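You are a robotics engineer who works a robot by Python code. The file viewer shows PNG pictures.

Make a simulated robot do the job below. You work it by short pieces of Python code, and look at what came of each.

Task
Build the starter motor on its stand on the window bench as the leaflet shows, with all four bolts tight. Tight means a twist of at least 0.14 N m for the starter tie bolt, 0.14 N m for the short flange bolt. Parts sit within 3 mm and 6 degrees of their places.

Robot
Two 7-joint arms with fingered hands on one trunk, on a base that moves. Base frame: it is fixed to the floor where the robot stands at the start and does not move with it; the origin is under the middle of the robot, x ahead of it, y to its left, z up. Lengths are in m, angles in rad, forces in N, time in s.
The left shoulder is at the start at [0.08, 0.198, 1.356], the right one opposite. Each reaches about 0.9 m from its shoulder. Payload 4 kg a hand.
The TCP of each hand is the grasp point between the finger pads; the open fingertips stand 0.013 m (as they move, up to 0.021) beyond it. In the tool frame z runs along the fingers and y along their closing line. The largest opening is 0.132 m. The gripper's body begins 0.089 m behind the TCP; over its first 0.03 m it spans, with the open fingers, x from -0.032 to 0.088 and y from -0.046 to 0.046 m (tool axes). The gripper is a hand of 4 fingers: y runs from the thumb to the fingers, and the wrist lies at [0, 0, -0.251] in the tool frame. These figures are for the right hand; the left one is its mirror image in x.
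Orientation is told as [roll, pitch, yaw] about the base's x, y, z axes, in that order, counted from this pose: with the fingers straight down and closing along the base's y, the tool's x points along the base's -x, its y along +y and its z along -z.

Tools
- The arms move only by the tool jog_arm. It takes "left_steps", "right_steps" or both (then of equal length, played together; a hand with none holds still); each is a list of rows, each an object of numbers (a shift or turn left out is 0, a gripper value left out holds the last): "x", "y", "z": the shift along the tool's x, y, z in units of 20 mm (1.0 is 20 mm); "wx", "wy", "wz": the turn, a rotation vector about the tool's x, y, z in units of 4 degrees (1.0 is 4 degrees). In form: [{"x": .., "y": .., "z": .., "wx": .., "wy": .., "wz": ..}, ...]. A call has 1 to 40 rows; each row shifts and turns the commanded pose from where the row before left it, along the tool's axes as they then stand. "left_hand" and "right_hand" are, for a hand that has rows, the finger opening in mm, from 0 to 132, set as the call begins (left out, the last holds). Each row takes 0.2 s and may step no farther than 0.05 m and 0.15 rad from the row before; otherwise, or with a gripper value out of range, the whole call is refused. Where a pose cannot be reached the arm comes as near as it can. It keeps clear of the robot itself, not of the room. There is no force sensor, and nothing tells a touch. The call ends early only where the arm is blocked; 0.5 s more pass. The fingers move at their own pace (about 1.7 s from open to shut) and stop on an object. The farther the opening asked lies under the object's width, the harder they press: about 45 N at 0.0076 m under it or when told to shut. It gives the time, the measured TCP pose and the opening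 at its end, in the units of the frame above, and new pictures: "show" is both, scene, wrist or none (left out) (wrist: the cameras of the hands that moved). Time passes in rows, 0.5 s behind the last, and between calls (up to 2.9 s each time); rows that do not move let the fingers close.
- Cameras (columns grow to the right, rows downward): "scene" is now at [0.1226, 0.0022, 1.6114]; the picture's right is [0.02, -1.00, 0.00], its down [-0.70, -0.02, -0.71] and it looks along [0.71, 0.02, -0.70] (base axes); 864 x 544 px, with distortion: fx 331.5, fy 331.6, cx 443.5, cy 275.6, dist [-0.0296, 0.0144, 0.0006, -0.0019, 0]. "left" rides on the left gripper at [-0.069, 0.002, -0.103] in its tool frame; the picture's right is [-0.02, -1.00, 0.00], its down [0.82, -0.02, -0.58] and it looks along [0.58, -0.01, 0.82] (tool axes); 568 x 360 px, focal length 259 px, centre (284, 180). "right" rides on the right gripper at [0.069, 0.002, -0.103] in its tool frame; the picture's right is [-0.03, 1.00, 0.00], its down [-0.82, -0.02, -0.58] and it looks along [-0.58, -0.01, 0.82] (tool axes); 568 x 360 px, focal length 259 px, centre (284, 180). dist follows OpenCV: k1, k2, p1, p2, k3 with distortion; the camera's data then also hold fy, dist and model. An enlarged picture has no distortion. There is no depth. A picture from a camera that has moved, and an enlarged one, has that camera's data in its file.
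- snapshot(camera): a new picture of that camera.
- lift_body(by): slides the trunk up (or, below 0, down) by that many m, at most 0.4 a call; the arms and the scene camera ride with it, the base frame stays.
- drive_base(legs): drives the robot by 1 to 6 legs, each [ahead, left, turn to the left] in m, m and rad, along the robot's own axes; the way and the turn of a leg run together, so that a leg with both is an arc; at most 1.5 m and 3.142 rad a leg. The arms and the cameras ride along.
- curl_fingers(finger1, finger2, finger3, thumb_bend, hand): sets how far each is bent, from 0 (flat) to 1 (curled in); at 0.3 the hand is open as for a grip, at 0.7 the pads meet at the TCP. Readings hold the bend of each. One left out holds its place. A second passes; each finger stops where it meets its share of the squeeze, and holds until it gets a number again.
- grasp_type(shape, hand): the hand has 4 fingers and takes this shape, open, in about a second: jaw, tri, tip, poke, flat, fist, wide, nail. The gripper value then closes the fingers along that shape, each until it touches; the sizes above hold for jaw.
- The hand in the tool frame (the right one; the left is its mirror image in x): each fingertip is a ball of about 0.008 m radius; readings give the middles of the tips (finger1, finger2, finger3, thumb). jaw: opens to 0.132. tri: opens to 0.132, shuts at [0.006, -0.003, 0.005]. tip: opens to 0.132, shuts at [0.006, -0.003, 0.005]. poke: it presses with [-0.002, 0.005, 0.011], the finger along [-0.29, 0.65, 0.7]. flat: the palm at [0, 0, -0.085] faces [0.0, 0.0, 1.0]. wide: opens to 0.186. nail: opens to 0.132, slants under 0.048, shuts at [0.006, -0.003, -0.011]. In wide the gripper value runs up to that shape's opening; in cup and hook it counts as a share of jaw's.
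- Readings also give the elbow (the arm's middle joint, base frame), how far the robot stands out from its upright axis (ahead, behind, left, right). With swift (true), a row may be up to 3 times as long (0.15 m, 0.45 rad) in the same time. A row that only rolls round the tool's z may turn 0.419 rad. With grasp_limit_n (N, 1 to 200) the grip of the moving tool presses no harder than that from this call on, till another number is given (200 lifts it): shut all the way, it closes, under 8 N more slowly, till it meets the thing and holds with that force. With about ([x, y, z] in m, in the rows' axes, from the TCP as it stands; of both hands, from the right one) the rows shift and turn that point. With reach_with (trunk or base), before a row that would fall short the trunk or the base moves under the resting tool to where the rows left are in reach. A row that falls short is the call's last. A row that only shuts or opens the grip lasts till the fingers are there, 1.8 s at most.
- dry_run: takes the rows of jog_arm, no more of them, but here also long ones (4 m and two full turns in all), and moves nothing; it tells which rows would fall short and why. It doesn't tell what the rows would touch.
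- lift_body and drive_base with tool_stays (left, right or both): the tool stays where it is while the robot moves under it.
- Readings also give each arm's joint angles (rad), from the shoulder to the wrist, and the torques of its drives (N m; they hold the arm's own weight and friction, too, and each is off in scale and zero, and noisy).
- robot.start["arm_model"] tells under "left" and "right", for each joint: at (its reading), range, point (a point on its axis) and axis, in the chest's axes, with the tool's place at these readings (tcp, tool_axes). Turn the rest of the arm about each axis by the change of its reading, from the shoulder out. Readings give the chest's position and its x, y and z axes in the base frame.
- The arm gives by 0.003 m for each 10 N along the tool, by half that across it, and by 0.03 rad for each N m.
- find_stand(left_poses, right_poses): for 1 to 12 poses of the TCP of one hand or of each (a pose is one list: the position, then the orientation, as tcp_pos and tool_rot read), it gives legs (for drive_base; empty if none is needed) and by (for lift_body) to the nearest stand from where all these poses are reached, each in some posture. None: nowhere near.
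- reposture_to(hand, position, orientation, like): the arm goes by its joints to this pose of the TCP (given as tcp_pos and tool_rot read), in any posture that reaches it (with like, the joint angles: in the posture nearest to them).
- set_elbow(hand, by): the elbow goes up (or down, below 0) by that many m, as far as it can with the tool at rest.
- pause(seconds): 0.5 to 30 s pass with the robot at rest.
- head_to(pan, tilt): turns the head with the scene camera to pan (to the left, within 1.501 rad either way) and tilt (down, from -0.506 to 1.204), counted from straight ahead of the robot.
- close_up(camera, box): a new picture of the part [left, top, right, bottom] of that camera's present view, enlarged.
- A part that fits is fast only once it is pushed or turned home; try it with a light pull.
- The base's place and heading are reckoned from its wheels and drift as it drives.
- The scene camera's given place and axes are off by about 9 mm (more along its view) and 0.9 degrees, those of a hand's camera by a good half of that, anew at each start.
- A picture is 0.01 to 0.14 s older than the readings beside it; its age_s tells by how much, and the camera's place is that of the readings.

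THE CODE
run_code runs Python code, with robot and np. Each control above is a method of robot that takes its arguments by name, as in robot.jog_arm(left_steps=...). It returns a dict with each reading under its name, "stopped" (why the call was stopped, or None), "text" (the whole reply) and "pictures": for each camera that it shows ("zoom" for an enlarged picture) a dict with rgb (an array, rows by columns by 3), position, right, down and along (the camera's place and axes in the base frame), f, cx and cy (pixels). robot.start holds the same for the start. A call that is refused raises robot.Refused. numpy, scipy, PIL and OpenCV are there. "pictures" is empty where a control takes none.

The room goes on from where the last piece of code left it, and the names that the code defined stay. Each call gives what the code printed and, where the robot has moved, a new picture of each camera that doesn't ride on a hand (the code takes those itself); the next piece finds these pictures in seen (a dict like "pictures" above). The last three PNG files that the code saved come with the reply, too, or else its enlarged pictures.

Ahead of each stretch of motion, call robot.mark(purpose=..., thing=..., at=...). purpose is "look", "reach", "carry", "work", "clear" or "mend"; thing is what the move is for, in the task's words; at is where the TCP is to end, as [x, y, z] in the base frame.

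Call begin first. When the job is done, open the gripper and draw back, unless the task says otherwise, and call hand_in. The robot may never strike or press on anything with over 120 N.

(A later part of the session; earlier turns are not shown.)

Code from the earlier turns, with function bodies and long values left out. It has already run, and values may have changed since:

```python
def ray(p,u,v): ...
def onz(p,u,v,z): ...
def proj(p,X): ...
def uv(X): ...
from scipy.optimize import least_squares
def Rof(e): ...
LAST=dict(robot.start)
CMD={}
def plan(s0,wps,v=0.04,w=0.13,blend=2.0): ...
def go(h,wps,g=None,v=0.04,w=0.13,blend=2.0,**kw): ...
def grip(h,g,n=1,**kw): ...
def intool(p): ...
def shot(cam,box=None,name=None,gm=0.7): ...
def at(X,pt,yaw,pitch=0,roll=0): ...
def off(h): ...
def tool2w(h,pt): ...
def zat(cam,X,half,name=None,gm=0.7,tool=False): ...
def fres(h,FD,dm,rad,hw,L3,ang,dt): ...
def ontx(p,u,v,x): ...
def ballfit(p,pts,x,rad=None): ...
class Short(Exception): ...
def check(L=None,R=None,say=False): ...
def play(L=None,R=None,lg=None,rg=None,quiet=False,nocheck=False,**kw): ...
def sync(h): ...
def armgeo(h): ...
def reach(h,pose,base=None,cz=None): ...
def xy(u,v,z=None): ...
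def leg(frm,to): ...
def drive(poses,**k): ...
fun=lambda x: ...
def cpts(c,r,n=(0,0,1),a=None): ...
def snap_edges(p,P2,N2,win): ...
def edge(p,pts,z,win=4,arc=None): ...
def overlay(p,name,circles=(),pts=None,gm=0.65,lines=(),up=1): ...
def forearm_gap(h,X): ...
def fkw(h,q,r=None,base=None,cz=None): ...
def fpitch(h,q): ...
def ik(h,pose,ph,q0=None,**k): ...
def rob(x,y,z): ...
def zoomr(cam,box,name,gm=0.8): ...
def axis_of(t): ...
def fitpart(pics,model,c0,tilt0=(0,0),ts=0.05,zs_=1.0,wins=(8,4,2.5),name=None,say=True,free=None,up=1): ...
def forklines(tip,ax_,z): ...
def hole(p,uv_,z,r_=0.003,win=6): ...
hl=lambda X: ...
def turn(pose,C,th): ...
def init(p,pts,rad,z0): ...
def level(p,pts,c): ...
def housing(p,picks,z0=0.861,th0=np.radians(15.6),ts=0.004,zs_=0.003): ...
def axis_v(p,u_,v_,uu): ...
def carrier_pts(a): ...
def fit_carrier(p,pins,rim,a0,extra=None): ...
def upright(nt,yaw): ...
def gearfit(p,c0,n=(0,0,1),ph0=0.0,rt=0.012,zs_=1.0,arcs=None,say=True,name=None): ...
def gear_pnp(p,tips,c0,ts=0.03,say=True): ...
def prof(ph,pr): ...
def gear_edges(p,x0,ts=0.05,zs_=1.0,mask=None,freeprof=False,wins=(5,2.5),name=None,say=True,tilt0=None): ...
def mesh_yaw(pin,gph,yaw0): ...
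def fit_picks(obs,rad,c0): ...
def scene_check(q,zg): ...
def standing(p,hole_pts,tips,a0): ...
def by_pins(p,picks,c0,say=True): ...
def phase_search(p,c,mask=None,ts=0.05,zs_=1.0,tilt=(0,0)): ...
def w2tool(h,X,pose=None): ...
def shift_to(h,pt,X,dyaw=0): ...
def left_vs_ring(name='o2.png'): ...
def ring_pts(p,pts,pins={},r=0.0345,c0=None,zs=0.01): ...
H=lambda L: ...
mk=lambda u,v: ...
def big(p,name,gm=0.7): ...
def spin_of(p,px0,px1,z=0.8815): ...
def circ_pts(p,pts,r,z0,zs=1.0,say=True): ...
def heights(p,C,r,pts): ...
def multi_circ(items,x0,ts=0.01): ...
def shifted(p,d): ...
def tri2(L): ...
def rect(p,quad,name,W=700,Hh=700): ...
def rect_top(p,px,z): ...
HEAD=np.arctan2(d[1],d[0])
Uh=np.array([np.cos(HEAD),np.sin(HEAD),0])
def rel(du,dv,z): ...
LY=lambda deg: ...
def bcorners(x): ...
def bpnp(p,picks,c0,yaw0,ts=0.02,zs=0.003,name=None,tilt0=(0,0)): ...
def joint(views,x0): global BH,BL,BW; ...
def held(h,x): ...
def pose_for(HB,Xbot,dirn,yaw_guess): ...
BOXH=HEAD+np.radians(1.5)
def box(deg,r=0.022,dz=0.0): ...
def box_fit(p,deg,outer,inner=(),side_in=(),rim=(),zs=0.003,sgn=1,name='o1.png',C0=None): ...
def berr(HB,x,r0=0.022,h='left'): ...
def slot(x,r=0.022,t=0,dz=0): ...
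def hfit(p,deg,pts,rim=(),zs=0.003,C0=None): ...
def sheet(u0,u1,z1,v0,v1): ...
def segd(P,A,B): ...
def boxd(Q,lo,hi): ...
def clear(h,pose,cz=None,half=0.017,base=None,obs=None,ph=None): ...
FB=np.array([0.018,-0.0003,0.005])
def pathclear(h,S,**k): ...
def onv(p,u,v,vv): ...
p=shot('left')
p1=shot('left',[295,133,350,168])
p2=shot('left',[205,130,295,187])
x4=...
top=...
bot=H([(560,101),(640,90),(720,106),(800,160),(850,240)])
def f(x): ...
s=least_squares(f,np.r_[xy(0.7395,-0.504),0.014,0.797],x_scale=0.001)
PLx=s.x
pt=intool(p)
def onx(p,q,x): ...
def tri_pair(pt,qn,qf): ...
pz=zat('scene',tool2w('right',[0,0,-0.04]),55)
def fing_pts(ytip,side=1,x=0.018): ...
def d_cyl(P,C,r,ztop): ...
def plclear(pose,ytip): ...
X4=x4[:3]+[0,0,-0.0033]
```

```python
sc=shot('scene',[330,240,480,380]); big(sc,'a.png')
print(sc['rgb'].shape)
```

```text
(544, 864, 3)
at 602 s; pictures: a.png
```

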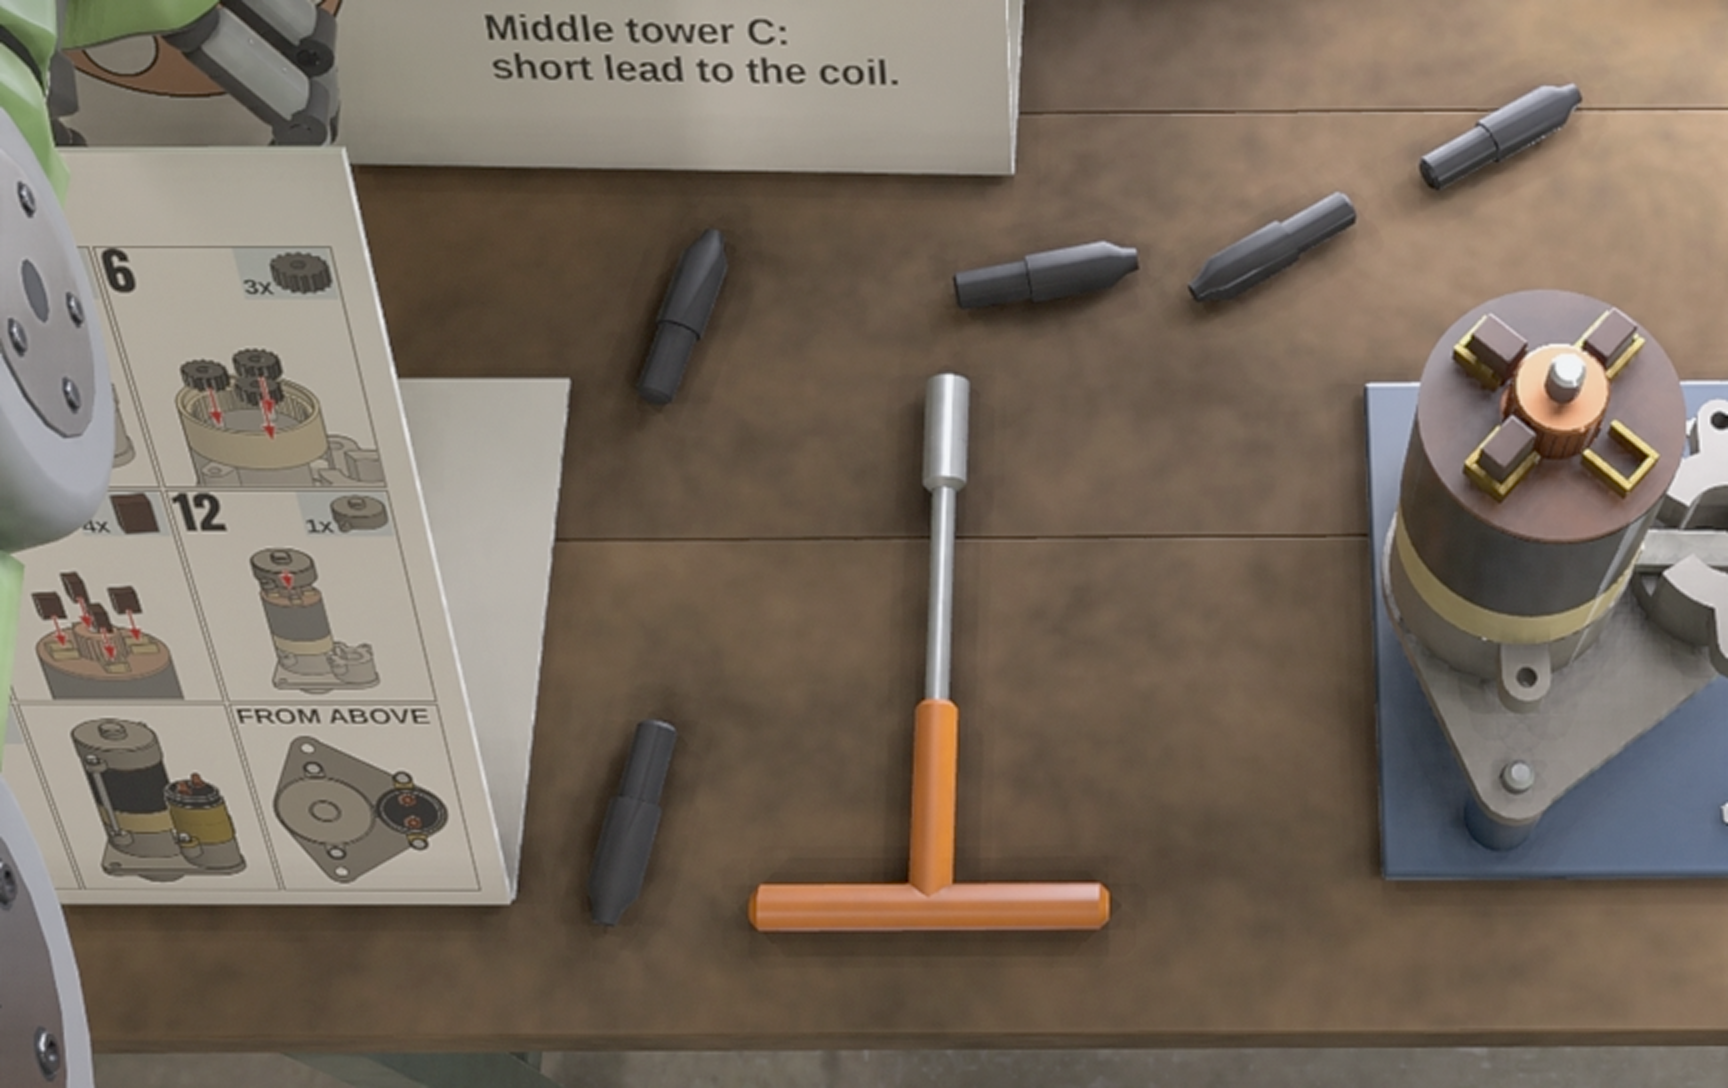

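```python
for q in [(790,480),(657,400),(655,722),(947,375),(935,700),(930,907),(750,907),(1110,905),(570,380),(512,903)]: print(q,uv(onz(sc,*H([q])[0],0.765)[:2])+[0.0013,-0.0034])
G=at(np.r_[PLx[:2],0.7905],FB,LY(10),np.radians(-19),0)
pre=G.copy(); pre[2]+=0.028
S=plan(CMD['left'],[(pre-off('left'),0.02),(G-off('left'),0.012)])
print(pathclear('left',S,half=0.03))
robot.mark(purpose='reach',thing='plunger',at=[float(x) for x in G[:3]])
play(L=S)
print(w2tool('left',np.r_[PLx[:2],0.7905]))
p=shot('left'); big(p,'a.png')
```

```text
(790, 480) [ 0.6476 -0.6809]
(657, 400) [ 0.679  -0.6303]
(655, 722) [ 0.5586 -0.6386]
(947, 375) [ 0.6883 -0.7366]
(935, 700) [ 0.5659 -0.7359]
(930, 907) [ 0.4944 -0.7364]
(750, 907) [ 0.4948 -0.6755]
(1110, 905) [ 0.4947 -0.7973]
(570, 380) [ 0.6871 -0.5976]
(512, 903) [ 0.4966 -0.5948]
{'leaf': ('fore', 31, 5), 'sign': ('block', 20, 5), 'gusset': ('cam', 22, 4)}
left t 603.4 pos [ 0.8325 -0.2909  0.8022] rot [ 0.001  -0.3343 -2.6917] err mm [-0.4  0.4 -0.3] mrad [ 4.  1. -3.] grip 0.042
   q [0.255, 0.552, 0.248, 0.4, 0.567, -1.855, -1.049] tq [0.29, 14.53, 11.94, 4.87, 0.12, -0.28, 0.07] elbow [0.6677, -0.3894, 1.1856] chest z 1.4189
[0.0195 0.0015 0.0056]
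at 603 s; pictures: scene, a.png
```

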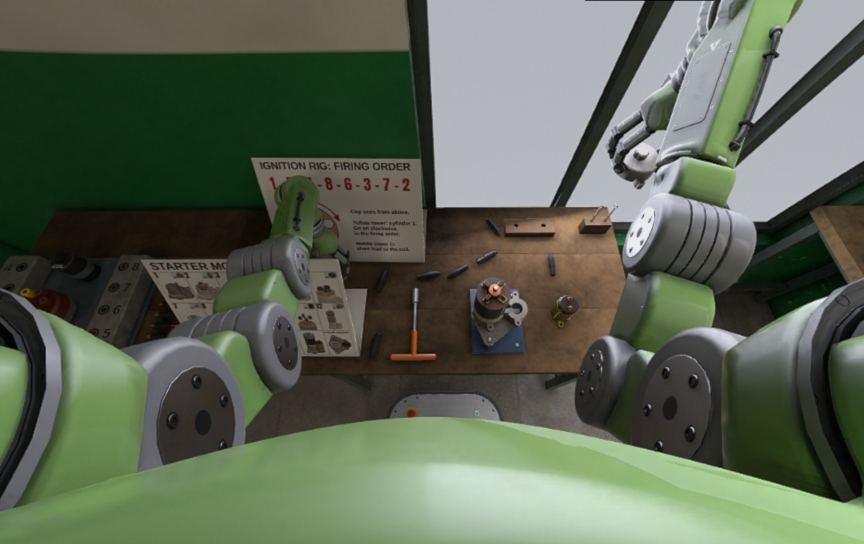

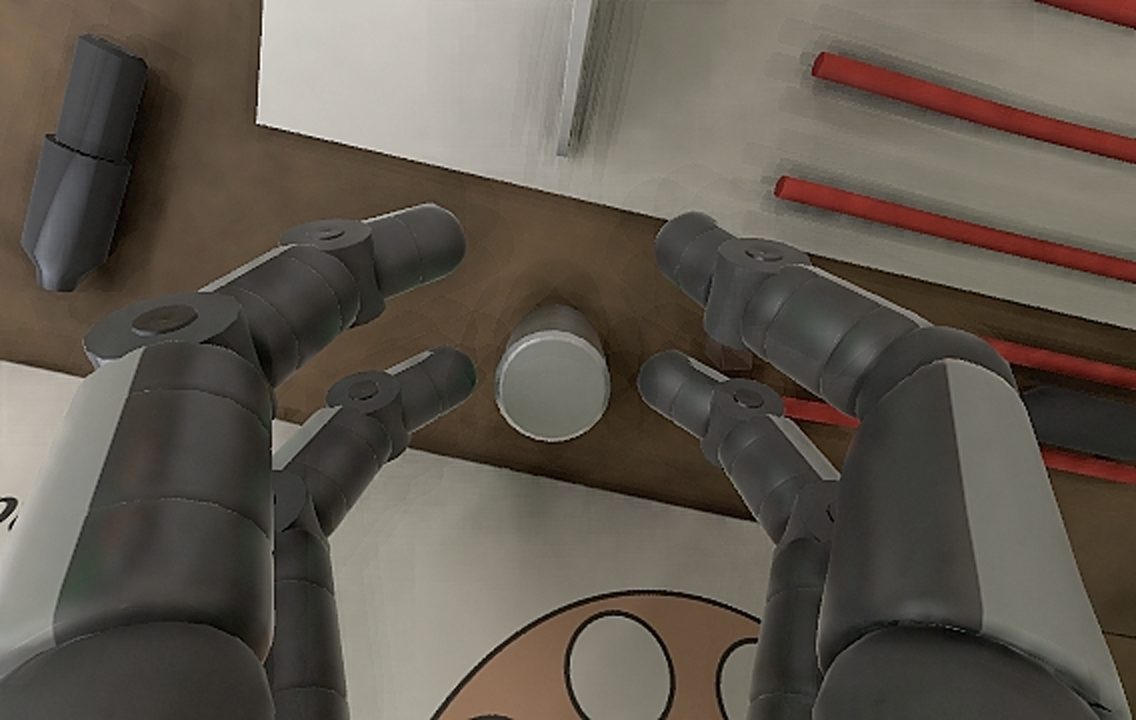

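```python
pz=zat('left',np.array([0.019,0,0.005]),60,tool=True)
c0=circ_pts(p,H([(496,383),(512,343),(552,330),(595,345),(610,385),(595,425),(553,442),(510,424)]),0.0144,0.796,zs=0.002)
xp=fitpart(pz,[(0.0144,0,None)],c0,ts=0.002,zs_=0.002,name='o1.png',up=2)
print(w2tool('left',xp[:3]-[0,0,0.0055]),uv(xp[:2]))
```

```text
circle [ 0.8468 -0.2852  0.7968] [-0.49  0.36 -0.09  0.28 -0.44  0.08  0.22  0.09]
fit [ 0.8474 -0.285   0.7955] tilt deg [ 0. -0.] free [] inliers 119/119 rms 0.36
[0.0191 0.0012 0.0062] [ 0.7404 -0.5011]
at 603 s; pictures: o1.png
```

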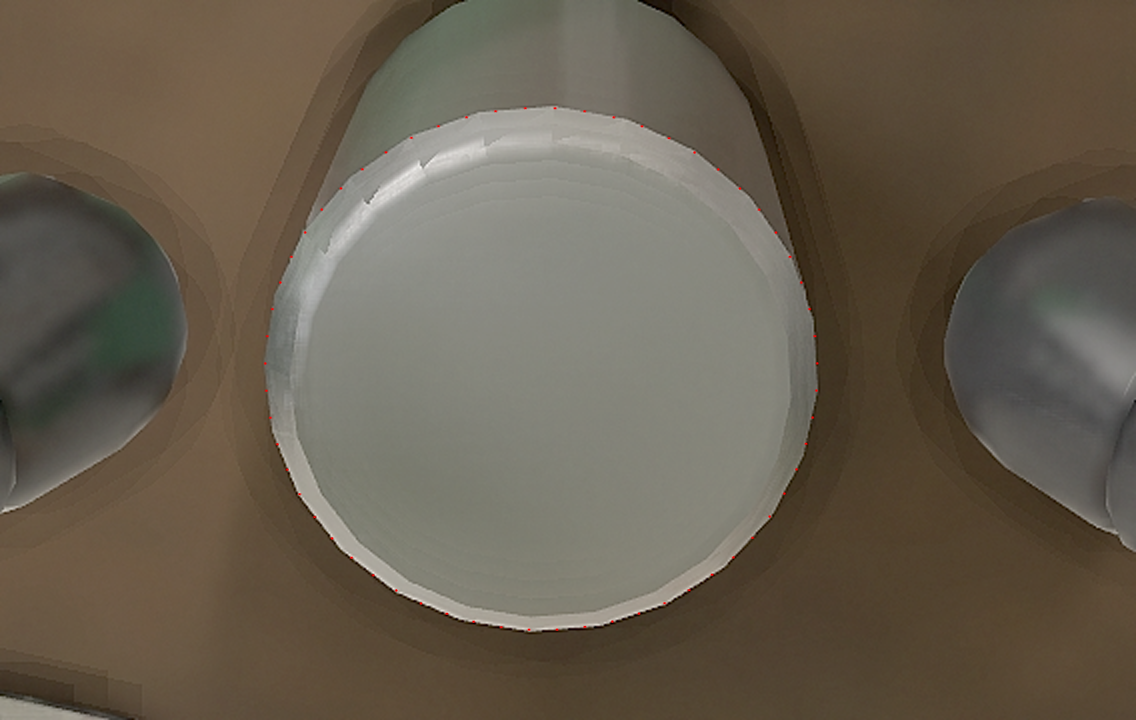

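```python
grip('left',0,n=5,grasp_limit_n=20)
print(LAST['left_fingertips'])
c=CMD['left'].copy(); up=c.copy(); up[2]+=0.035
robot.mark(purpose='carry',thing='plunger',at=[float(x) for x in up[:3]])
go('left',[up],v=0.012)
pz=zat('left',np.array([0.019,0,0.005]),70,tool=True)
xp2=fitpart(pz,[(0.0144,0,None),(0.0144,-0.036,[(-50,50)])],xp[:3]+[0,0,0.035],ts=0.1,zs_=0.005,wins=(14,8,4,2.5),name='o1.png',up=2)
print(w2tool('left',xp2[:3]))
```

```text
left t 609.6 pos [ 0.832  -0.2913  0.8014] rot [ 0.0013 -0.3355 -2.6915] err mm [-0.9  0.1 -1. ] mrad [ 4. -1. -3.] grip 0.006
   q [0.255, 0.553, 0.246, 0.398, 0.567, -1.854, -1.049] tq [0.61, 15.74, 11.88, 5.34, 0.05, -0.31, 0.05] elbow [0.6677, -0.3894, 1.1856] chest z 1.4189
[[-0.0174, 0.0049, 0.0044], [0.0186, 0.0199, 0.0058], [0.0185, -0.0187, 0.0046], [-0.0177, -0.0041, 0.0036]]
left t 611.1 pos [ 0.8325 -0.2912  0.8356] rot [ 0.0019 -0.3345 -2.6916] err mm [-0.4  0.1 -1.8] mrad [ 5.  0. -3.] grip 0.0059
   q [0.255, 0.401, 0.471, 0.452, 0.66, -2.033, -0.96] tq [0.28, 14.85, 13.16, 6.18, 0.1, -0.36, 0.1] elbow [0.6555, -0.3969, 1.1824] chest z 1.4189
fit [ 0.8476 -0.2854  0.8293] tilt deg [ 0.08 -0.04] free [] inliers 151/154 rms 0.30
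[0.0173 0.0013 0.0007]
at 611 s; pictures: scene, o1.png
```

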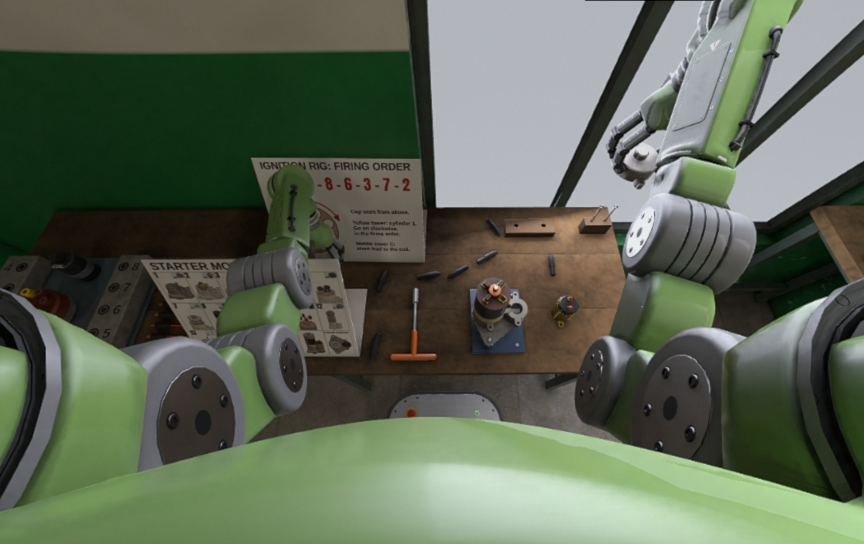

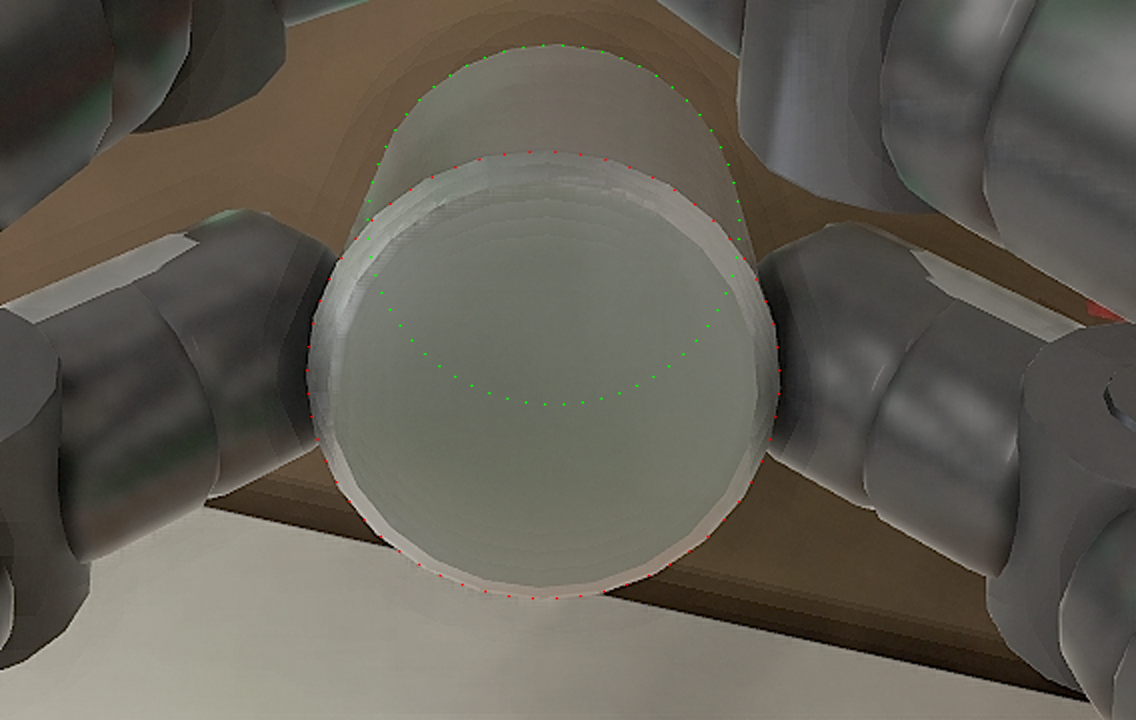

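```python
PT=w2tool('left',xp2[:3]); c=CMD['left'].copy(); o=off('left')
a1=at(xy(0.735,-0.665,0.832),PT,c[5],c[4],c[3]); a2=at(xy(0.645,-0.683,0.825),PT,c[5],c[4],c[3]); a3=at(xy(0.645,-0.683,0.7965),PT,c[5],c[4],c[3])
for a in (a1,a2,a3): a[2]-=o[2]
S=plan(c,[a1,a2,(a3,0.008)],v=0.03)
pc=pathclear('left',S,half=0.03); print(len(S),pc)
assert min(v[1] for k,v in pc.items() if k!='noreach')>15
robot.mark(purpose='carry',thing='plunger',at=[float(x) for x in a3[:3]])
play(L=S)
print(tool2w('left',PT))
p=shot('left'); big(p,'a.png')
```

```text
15 {'leaf': ('fore', 27, 13), 'sign': ('block', 38, 0), 'gusset': ('cam', 26, 1)}
left t 614.8 pos [ 0.7882 -0.4922  0.8041] rot [ 0.0016 -0.337  -2.6917] err mm [-0.8 -0.5 -0.6] mrad [ 4. -2. -3.] grip 0.0059
   q [-0.138, -0.155, 0.838, 0.665, 0.794, -2.046, -0.569] tq [0.16, 8.88, 12.65, 5.93, 0.17, -0.15, 0.08] elbow [0.5736, -0.4937, 1.147] chest z 1.4181
[ 0.8033 -0.4864  0.7976]
at 615 s; pictures: scene, a.png
```

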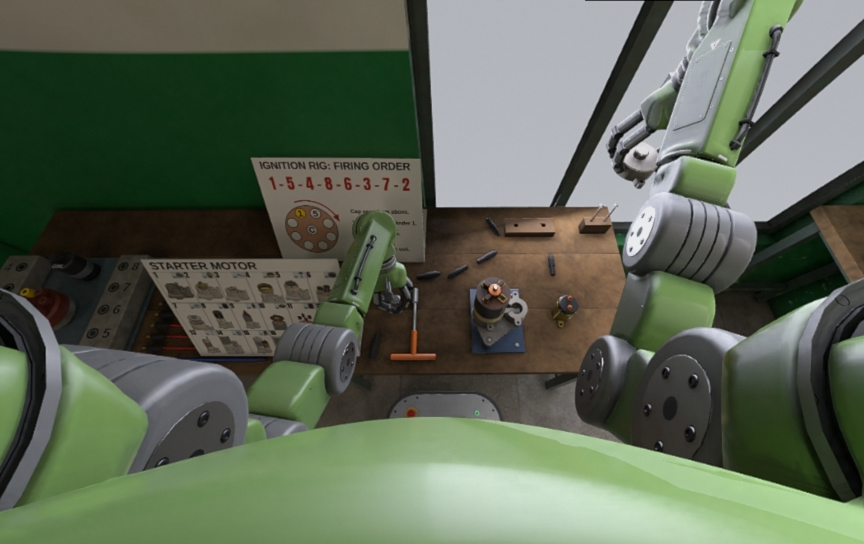

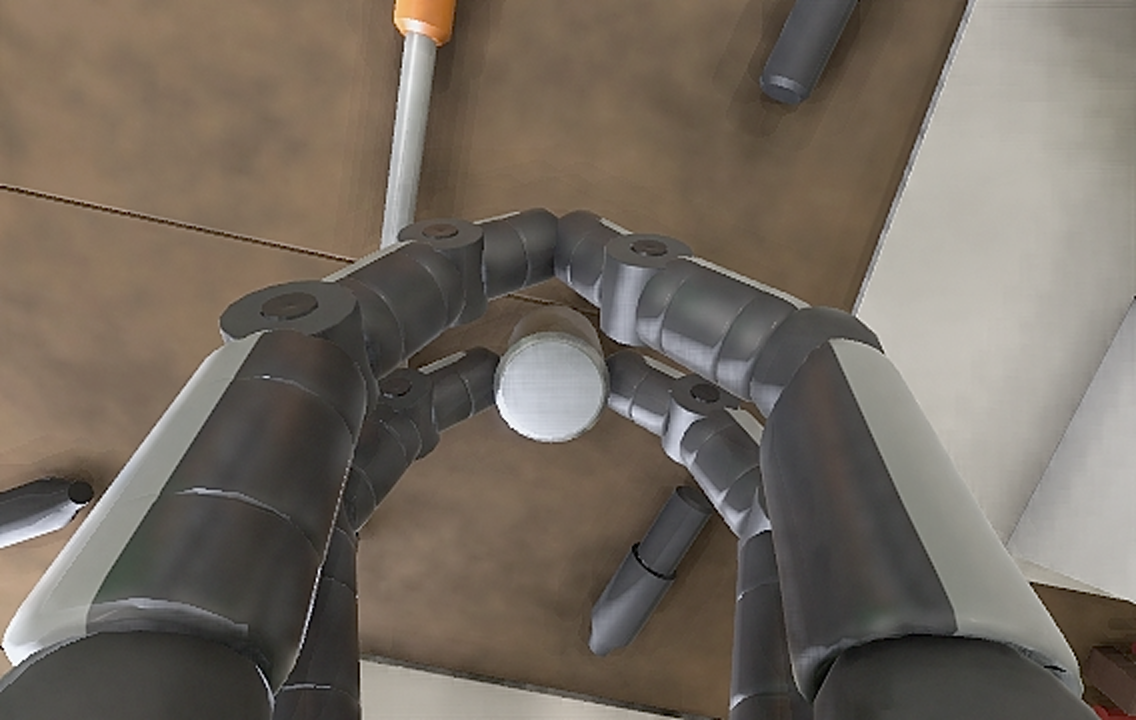

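```python
c=CMD['left'].copy(); c[2]-=0.0024
go('left',[c],v=0.002,blend=1,quiet=True); print(tool2w('left',PT))
robot.mark(purpose='clear',thing='plunger',at=[float(x) for x in c[:3]+[0,0,0.03]])
grip('left',40,n=2,quiet=True)
pz=zat('left',np.array([0.019,0,0.005]),70,tool=True)
PLs=fitpart(pz,[(0.0144,0,None),(0.0144,-0.036,[(-50,50)])],tool2w('left',PT),ts=0.1,zs_=0.005,wins=(14,8,4,2.5),name='o1.png',up=2)
print(uv(PLs[:2]))
up=c.copy(); up[2]+=0.03
go('left',[up],v=0.015,blend=1,quiet=True)
G=at(X4,FB,LY(10.5),np.radians(-19),0); pre=G.copy(); pre[2]+=0.016
a1=np.r_[xy(0.722,-0.66,0.838),G[3:]]; a2=pre.copy(); a2[2]+=0.025
S=plan(CMD['left'],[a1,a2,(pre,0.012)],v=0.035)
pc=pathclear('left',S,half=0.02); print(len(S),pc)
assert min(v[1] for k,v in pc.items() if k!='noreach')>15
robot.mark(purpose='reach',thing='brush',at=[float(x) for x in G[:3]])
play(L=S,lg=17)
p=shot('left'); big(p,'a.png')
p1=zat('left',x4[:3],40); big(p1,'b.png',0.55)
```

```text
[ 0.8023 -0.4871  0.7948]
fit [ 0.8024 -0.4865  0.7946] tilt deg [0.08 0.14] free [] inliers 154/154 rms 0.32
[ 0.6432 -0.6832]
13 {'leaf': ('fore', 29, 12), 'sign': ('block', 32, 12), 'gusset': ('cam', 15, 7)}
Traceback (most recent call last):
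  File "code308", line 14, in <module>
    assert min(v[1] for k,v in pc.items() if k!='noreach')>15
           ^^^^^^^^^^^^^^^^^^^^^^^^^^^^^^^^^^^^^^^^^^^^^^^^^^
AssertionError
at 619 s; pictures: scene, o1.png
```

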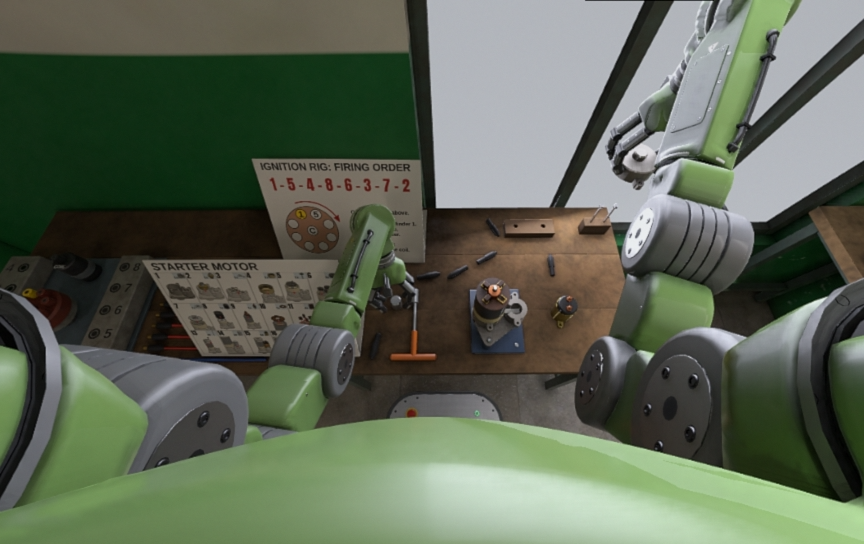

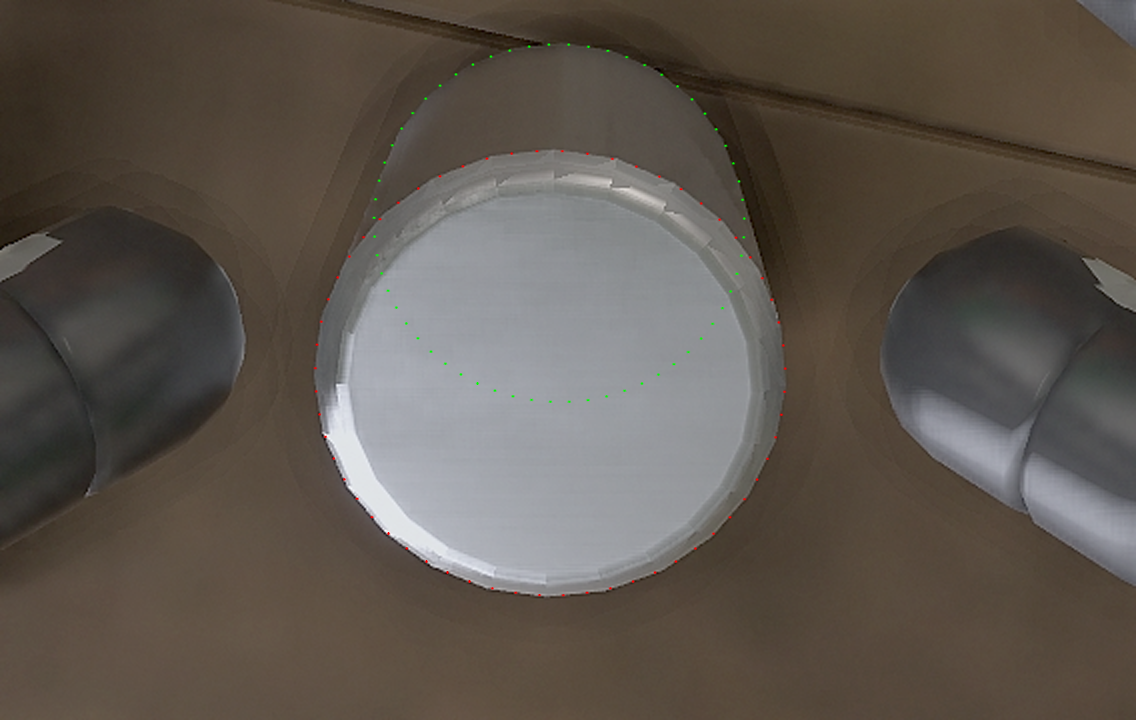

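```python
a1=np.r_[xy(0.725,-0.66,0.838),G[3:]]; a15=np.r_[xy(0.728,-0.50,0.832),G[3:]]
a2=pre.copy(); a2[2]+=0.02; a2[:2]+=0.004*Uh[:2]
S=plan(CMD['left'],[a1,a15,a2,(pre,0.012)],v=0.035)
pc=pathclear('left',S,half=0.02); print(len(S),pc)
assert min(v[1] for k,v in pc.items() if k!='noreach')>15
robot.mark(purpose='reach',thing='brush',at=[float(x) for x in G[:3]])
play(L=S,lg=17)
p=shot('left'); big(p,'a.png')
p1=zat('left',x4[:3],40); big(p1,'b.png',0.55)
```

```text
13 {'leaf': ('fore', 29, 12), 'sign': ('block', 32, 12), 'gusset': ('cam', 26, 9)}
left t 623.0 pos [ 0.806  -0.2482  0.7981] rot [ 0.0035 -0.3338 -2.6825] err mm [-0.  -0.1 -1.8] mrad [ 3. -2.  3.] grip 0.0158
   q [0.358, 0.592, 0.213, 0.358, 0.513, -1.799, -1.161] tq [0.56, 15.82, 11.15, 4.88, -0.04, -0.2, 0.02] elbow [0.6615, -0.3658, 1.1921] chest z 1.4207
at 623 s; pictures: scene, a.png, b.png
```

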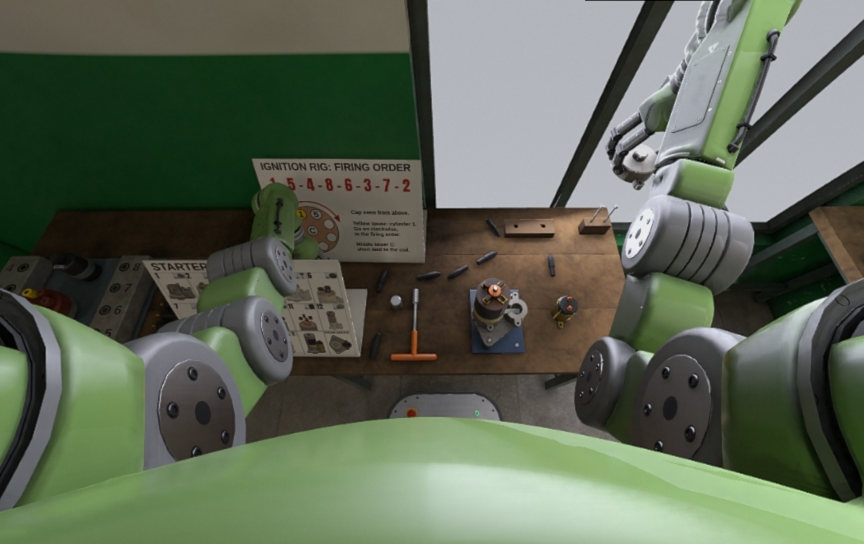

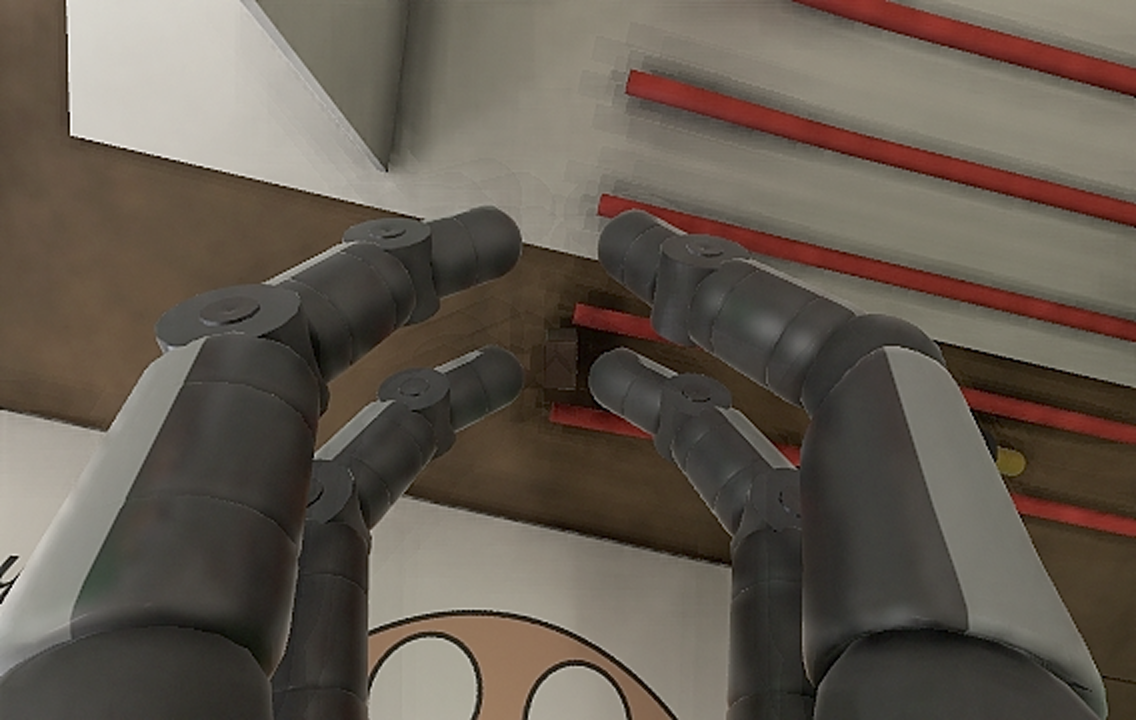

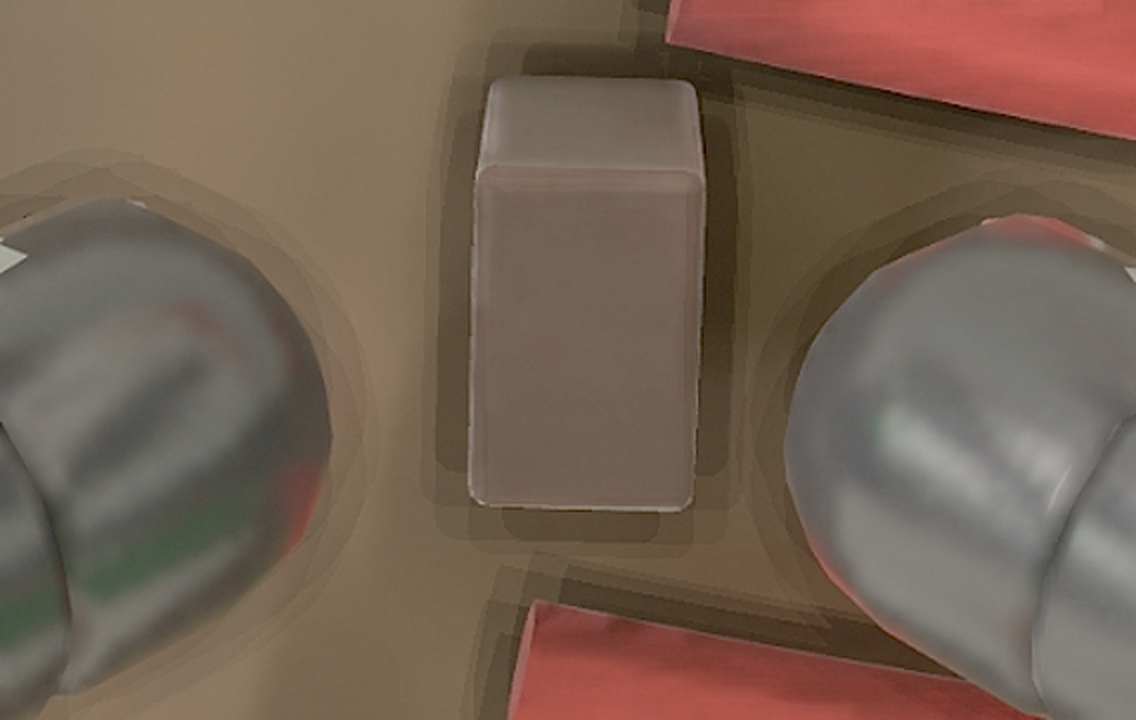

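```python
x4=bpnp(p1,dict(zip([0,1,2,3,4,5],H([(476,166),(706,171),(693,513),(467,508),(490,75),(695,79)]))),x4[:3],x4[5],ts=0.002,zs=0.001)
X4=x4[:3]+[0,0,-0.0033]
tg=shift_to('left',FB,X4); print(tg-CMD['left'],reach('left',tg),clear('left',tg))
go('left',[tg],v=0.006)
print(w2tool('left',X4))
p1=zat('left',x4[:3],40); big(p1,'b.png',0.55)
```

```text
brush [ 0.8192 -0.2409  0.7759] tilt [ 0.  -0.1] dir 10.3 res [-1.5  2.   0.9  2.9  1.1 -0.5 -0.3 -1.1 -1.2 -2.4  1.1 -1.3]
[-0.0005  0.0003 -0.0149  0.      0.      0.    ] (20, np.float64(0.505), (-44, -32)) ({'leaf': ('fore', 29), 'sign': ('block', 25), 'gusset': ('cam', 25)}, (20, np.float64(0.505), (-44, -32)))
left t 624.5 pos [ 0.8053 -0.249   0.784 ] rot [ 0.0034 -0.3351 -2.6833] err mm [-0.2 -1.2 -1.1] mrad [ 3. -3.  2.] grip 0.0158
   q [0.358, 0.709, 0.089, 0.267, 0.456, -1.67, -1.213] tq [0.31, 15.46, 11.42, 4.77, 0.03, -0.27, 0.05] elbow [0.6762, -0.3608, 1.2028] chest z 1.4208
[ 0.0189 -0.0012  0.0055]
at 625 s; pictures: scene, b.png
```

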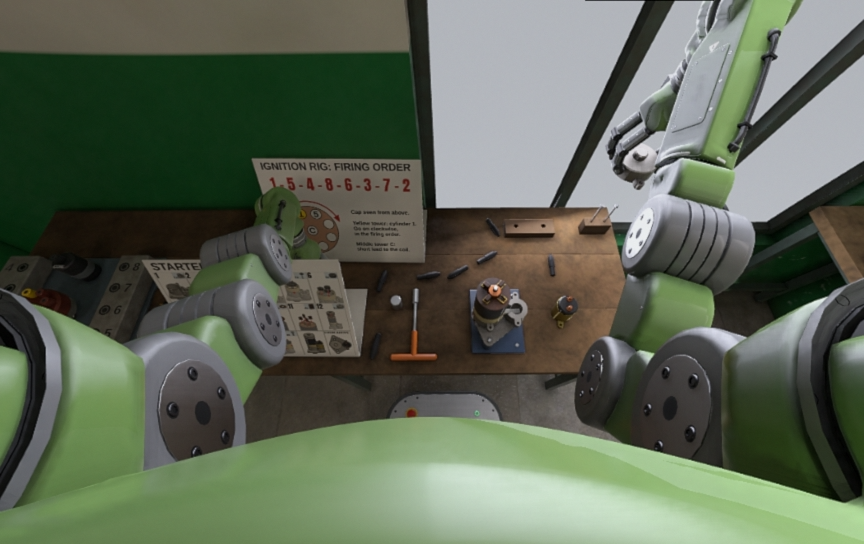

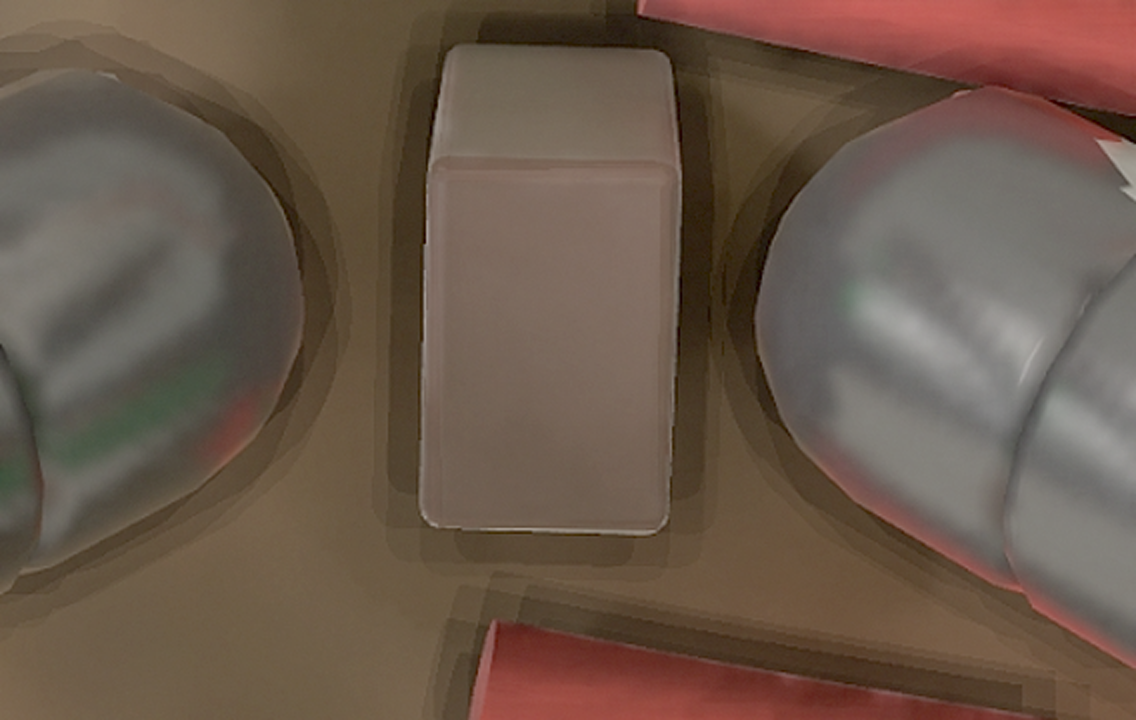

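```python
grip('left',0,n=3,grasp_limit_n=7,quiet=True)
print(LAST['left_fingertips'])
c=CMD['left'].copy(); up=c.copy(); up[2]+=0.03; up[:2]+=0.006*Uh[:2]
robot.mark(purpose='carry',thing='brush',at=[float(x) for x in up[:3]])
go('left',[up],v=0.012)
p1=zat('left',np.array([0.02,0,0.008]),45,tool=True); big(p1,'b.png',0.55)
```

```text
[[-0.018, 0.0047, 0.0039], [0.0177, 0.0108, 0.0051], [0.0174, -0.0089, 0.0061], [-0.0177, -0.0062, 0.004]]
left t 627.5 pos [ 0.8116 -0.2468  0.8136] rot [ 0.0031 -0.3354 -2.6841] err mm [ 0.3 -0.6 -1.5] mrad [ 3. -4.  1.] grip 0.0007
   q [0.354, 0.552, 0.314, 0.332, 0.538, -1.85, -1.136] tq [0.56, 15.44, 11.47, 4.85, 0.05, -0.21, 0.04] elbow [0.661, -0.3667, 1.1973] chest z 1.4212
at 628 s; pictures: scene, b.png
```

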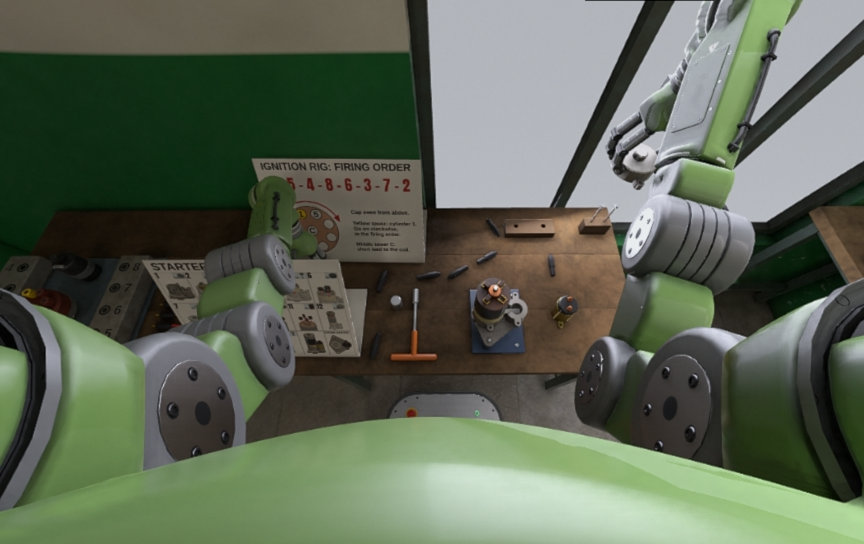

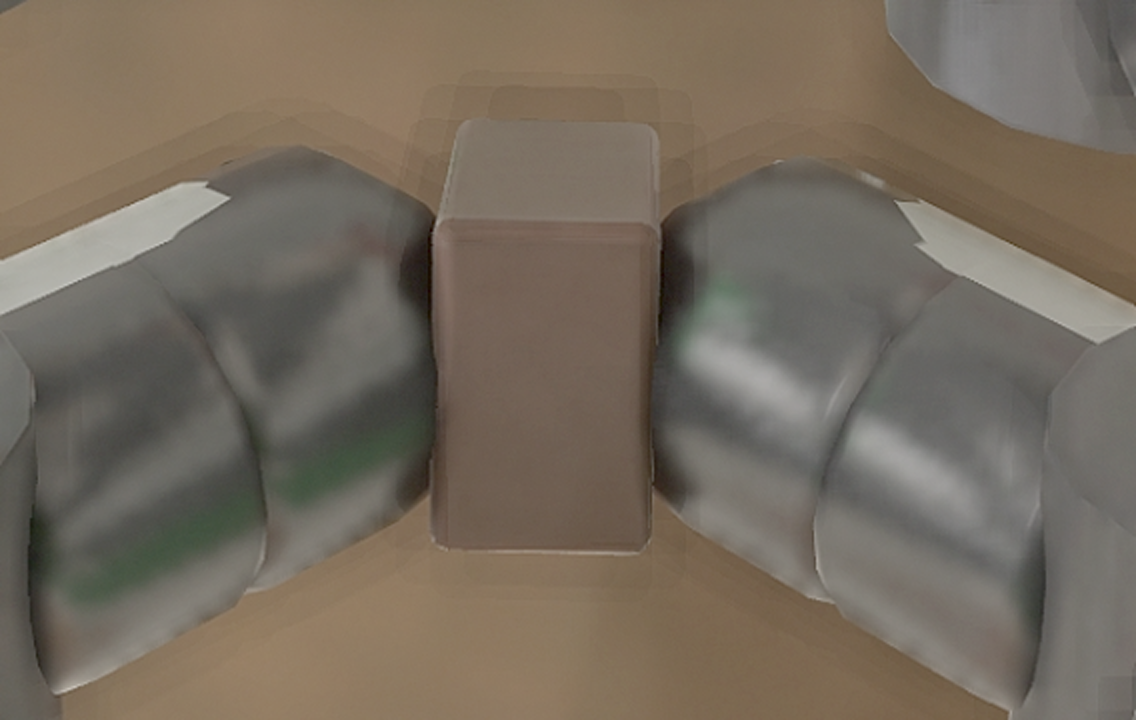

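```python
x4=bpnp(p1,dict(zip(range(6),H([(433,218),(662,224),(652,555),(430,550),(457,119),(658,125)]))),tool2w('left',[0.0178,0,0.002]),x4[5],ts=0.1)
HB=held('left',x4); print(HB)
HC2=np.array([0.8218,-0.7327,0.9590])
hov=pose_for(HB,box(-135,0.024,0.008+0.016),BOXH+np.radians(45),LY(45))
print(hov,np.degrees(hov[3:5]),reach('left',hov))
c=CMD['left'].copy()
a1=np.r_[xy(0.738,-0.53,0.86),c[3:]]; a2=np.r_[xy(0.715,-0.70,0.95),c[3:5],c[5]+0.15]; a3=np.r_[xy(0.60,-0.86,1.04),hov[3:]]
hi=hov.copy(); hi[2]+=0.028
S=plan(c,[a1,a2,a3,(hi,0.025),(hov,0.012)])
print(len(S),pathclear('left',S)); print(check(L=S))
for s in S[-10:]: 
    g=s[:3]+Rof(s[3:])@HB['bot']; print(np.round((g-HC2)*1000))
```

```text
brush [ 0.8256 -0.2407  0.8057] tilt [ 1. -1.] dir 10.5 res [-0.5  0.5  0.6  0.4  0.7 -0.5 -0.8 -0.7 -0.7  0.4  0.7 -0.1]
{'top': array([0.0171, 0.0007, 0.0023]), 'R': array([[ 0.9363, -0.0021, -0.3512],
       [ 0.0021, -0.9999,  0.0116],
       [-0.3512, -0.0116, -0.9362]]), 'bot': array([0.0233, 0.0005, 0.0189])}
[ 0.8028 -0.767   1.0089  0.0124 -0.3589 -2.0591] [  0.7121 -20.5631] (-41, np.float64(0.415), (0, 22))
21 {'leaf': ('cam', 23, 5), 'sign': ('block', 35, 0), 'gusset': ('cam', 29, 0)}
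True
[ 16. 132.  28.]
[ 3. 99. 44.]
[-5. 70. 53.]
[-8. 44. 54.]
[-9. 19. 53.]
[-10.  -4.  52.]
[-11. -18.  46.]
[-11. -21.  36.]
[-11. -21.  27.]
[-11. -21.  24.]
at 628 s; pictures: scene
```

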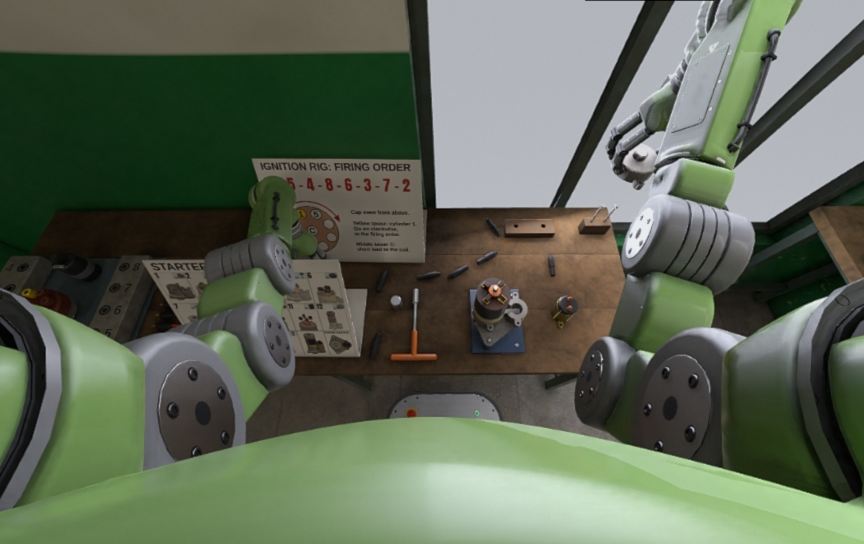

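```python
robot.mark(purpose='carry',thing='brush',at=[float(x) for x in hov[:3]])
play(L=S)
pz=zat('left',np.array([0.02,0,0.01]),60,tool=True); big(pz,'a.png',0.6)
```

```text
left t 633.0 pos [ 0.8025 -0.7663  1.0097] rot [ 0.0196 -0.3573 -2.0642] err mm [-0.4  0.7  0.8] mrad [ 7.  2. -5.] grip 0.0007
   q [-0.717, -0.375, 1.501, 0.681, 1.164, -2.234, 0.841] tq [0.17, 8.93, 13.84, 5.8, 0.41, 0.28, 0.03] elbow [0.5611, -0.5546, 1.2077] chest z 1.4057
at 633 s; pictures: scene, a.png
```

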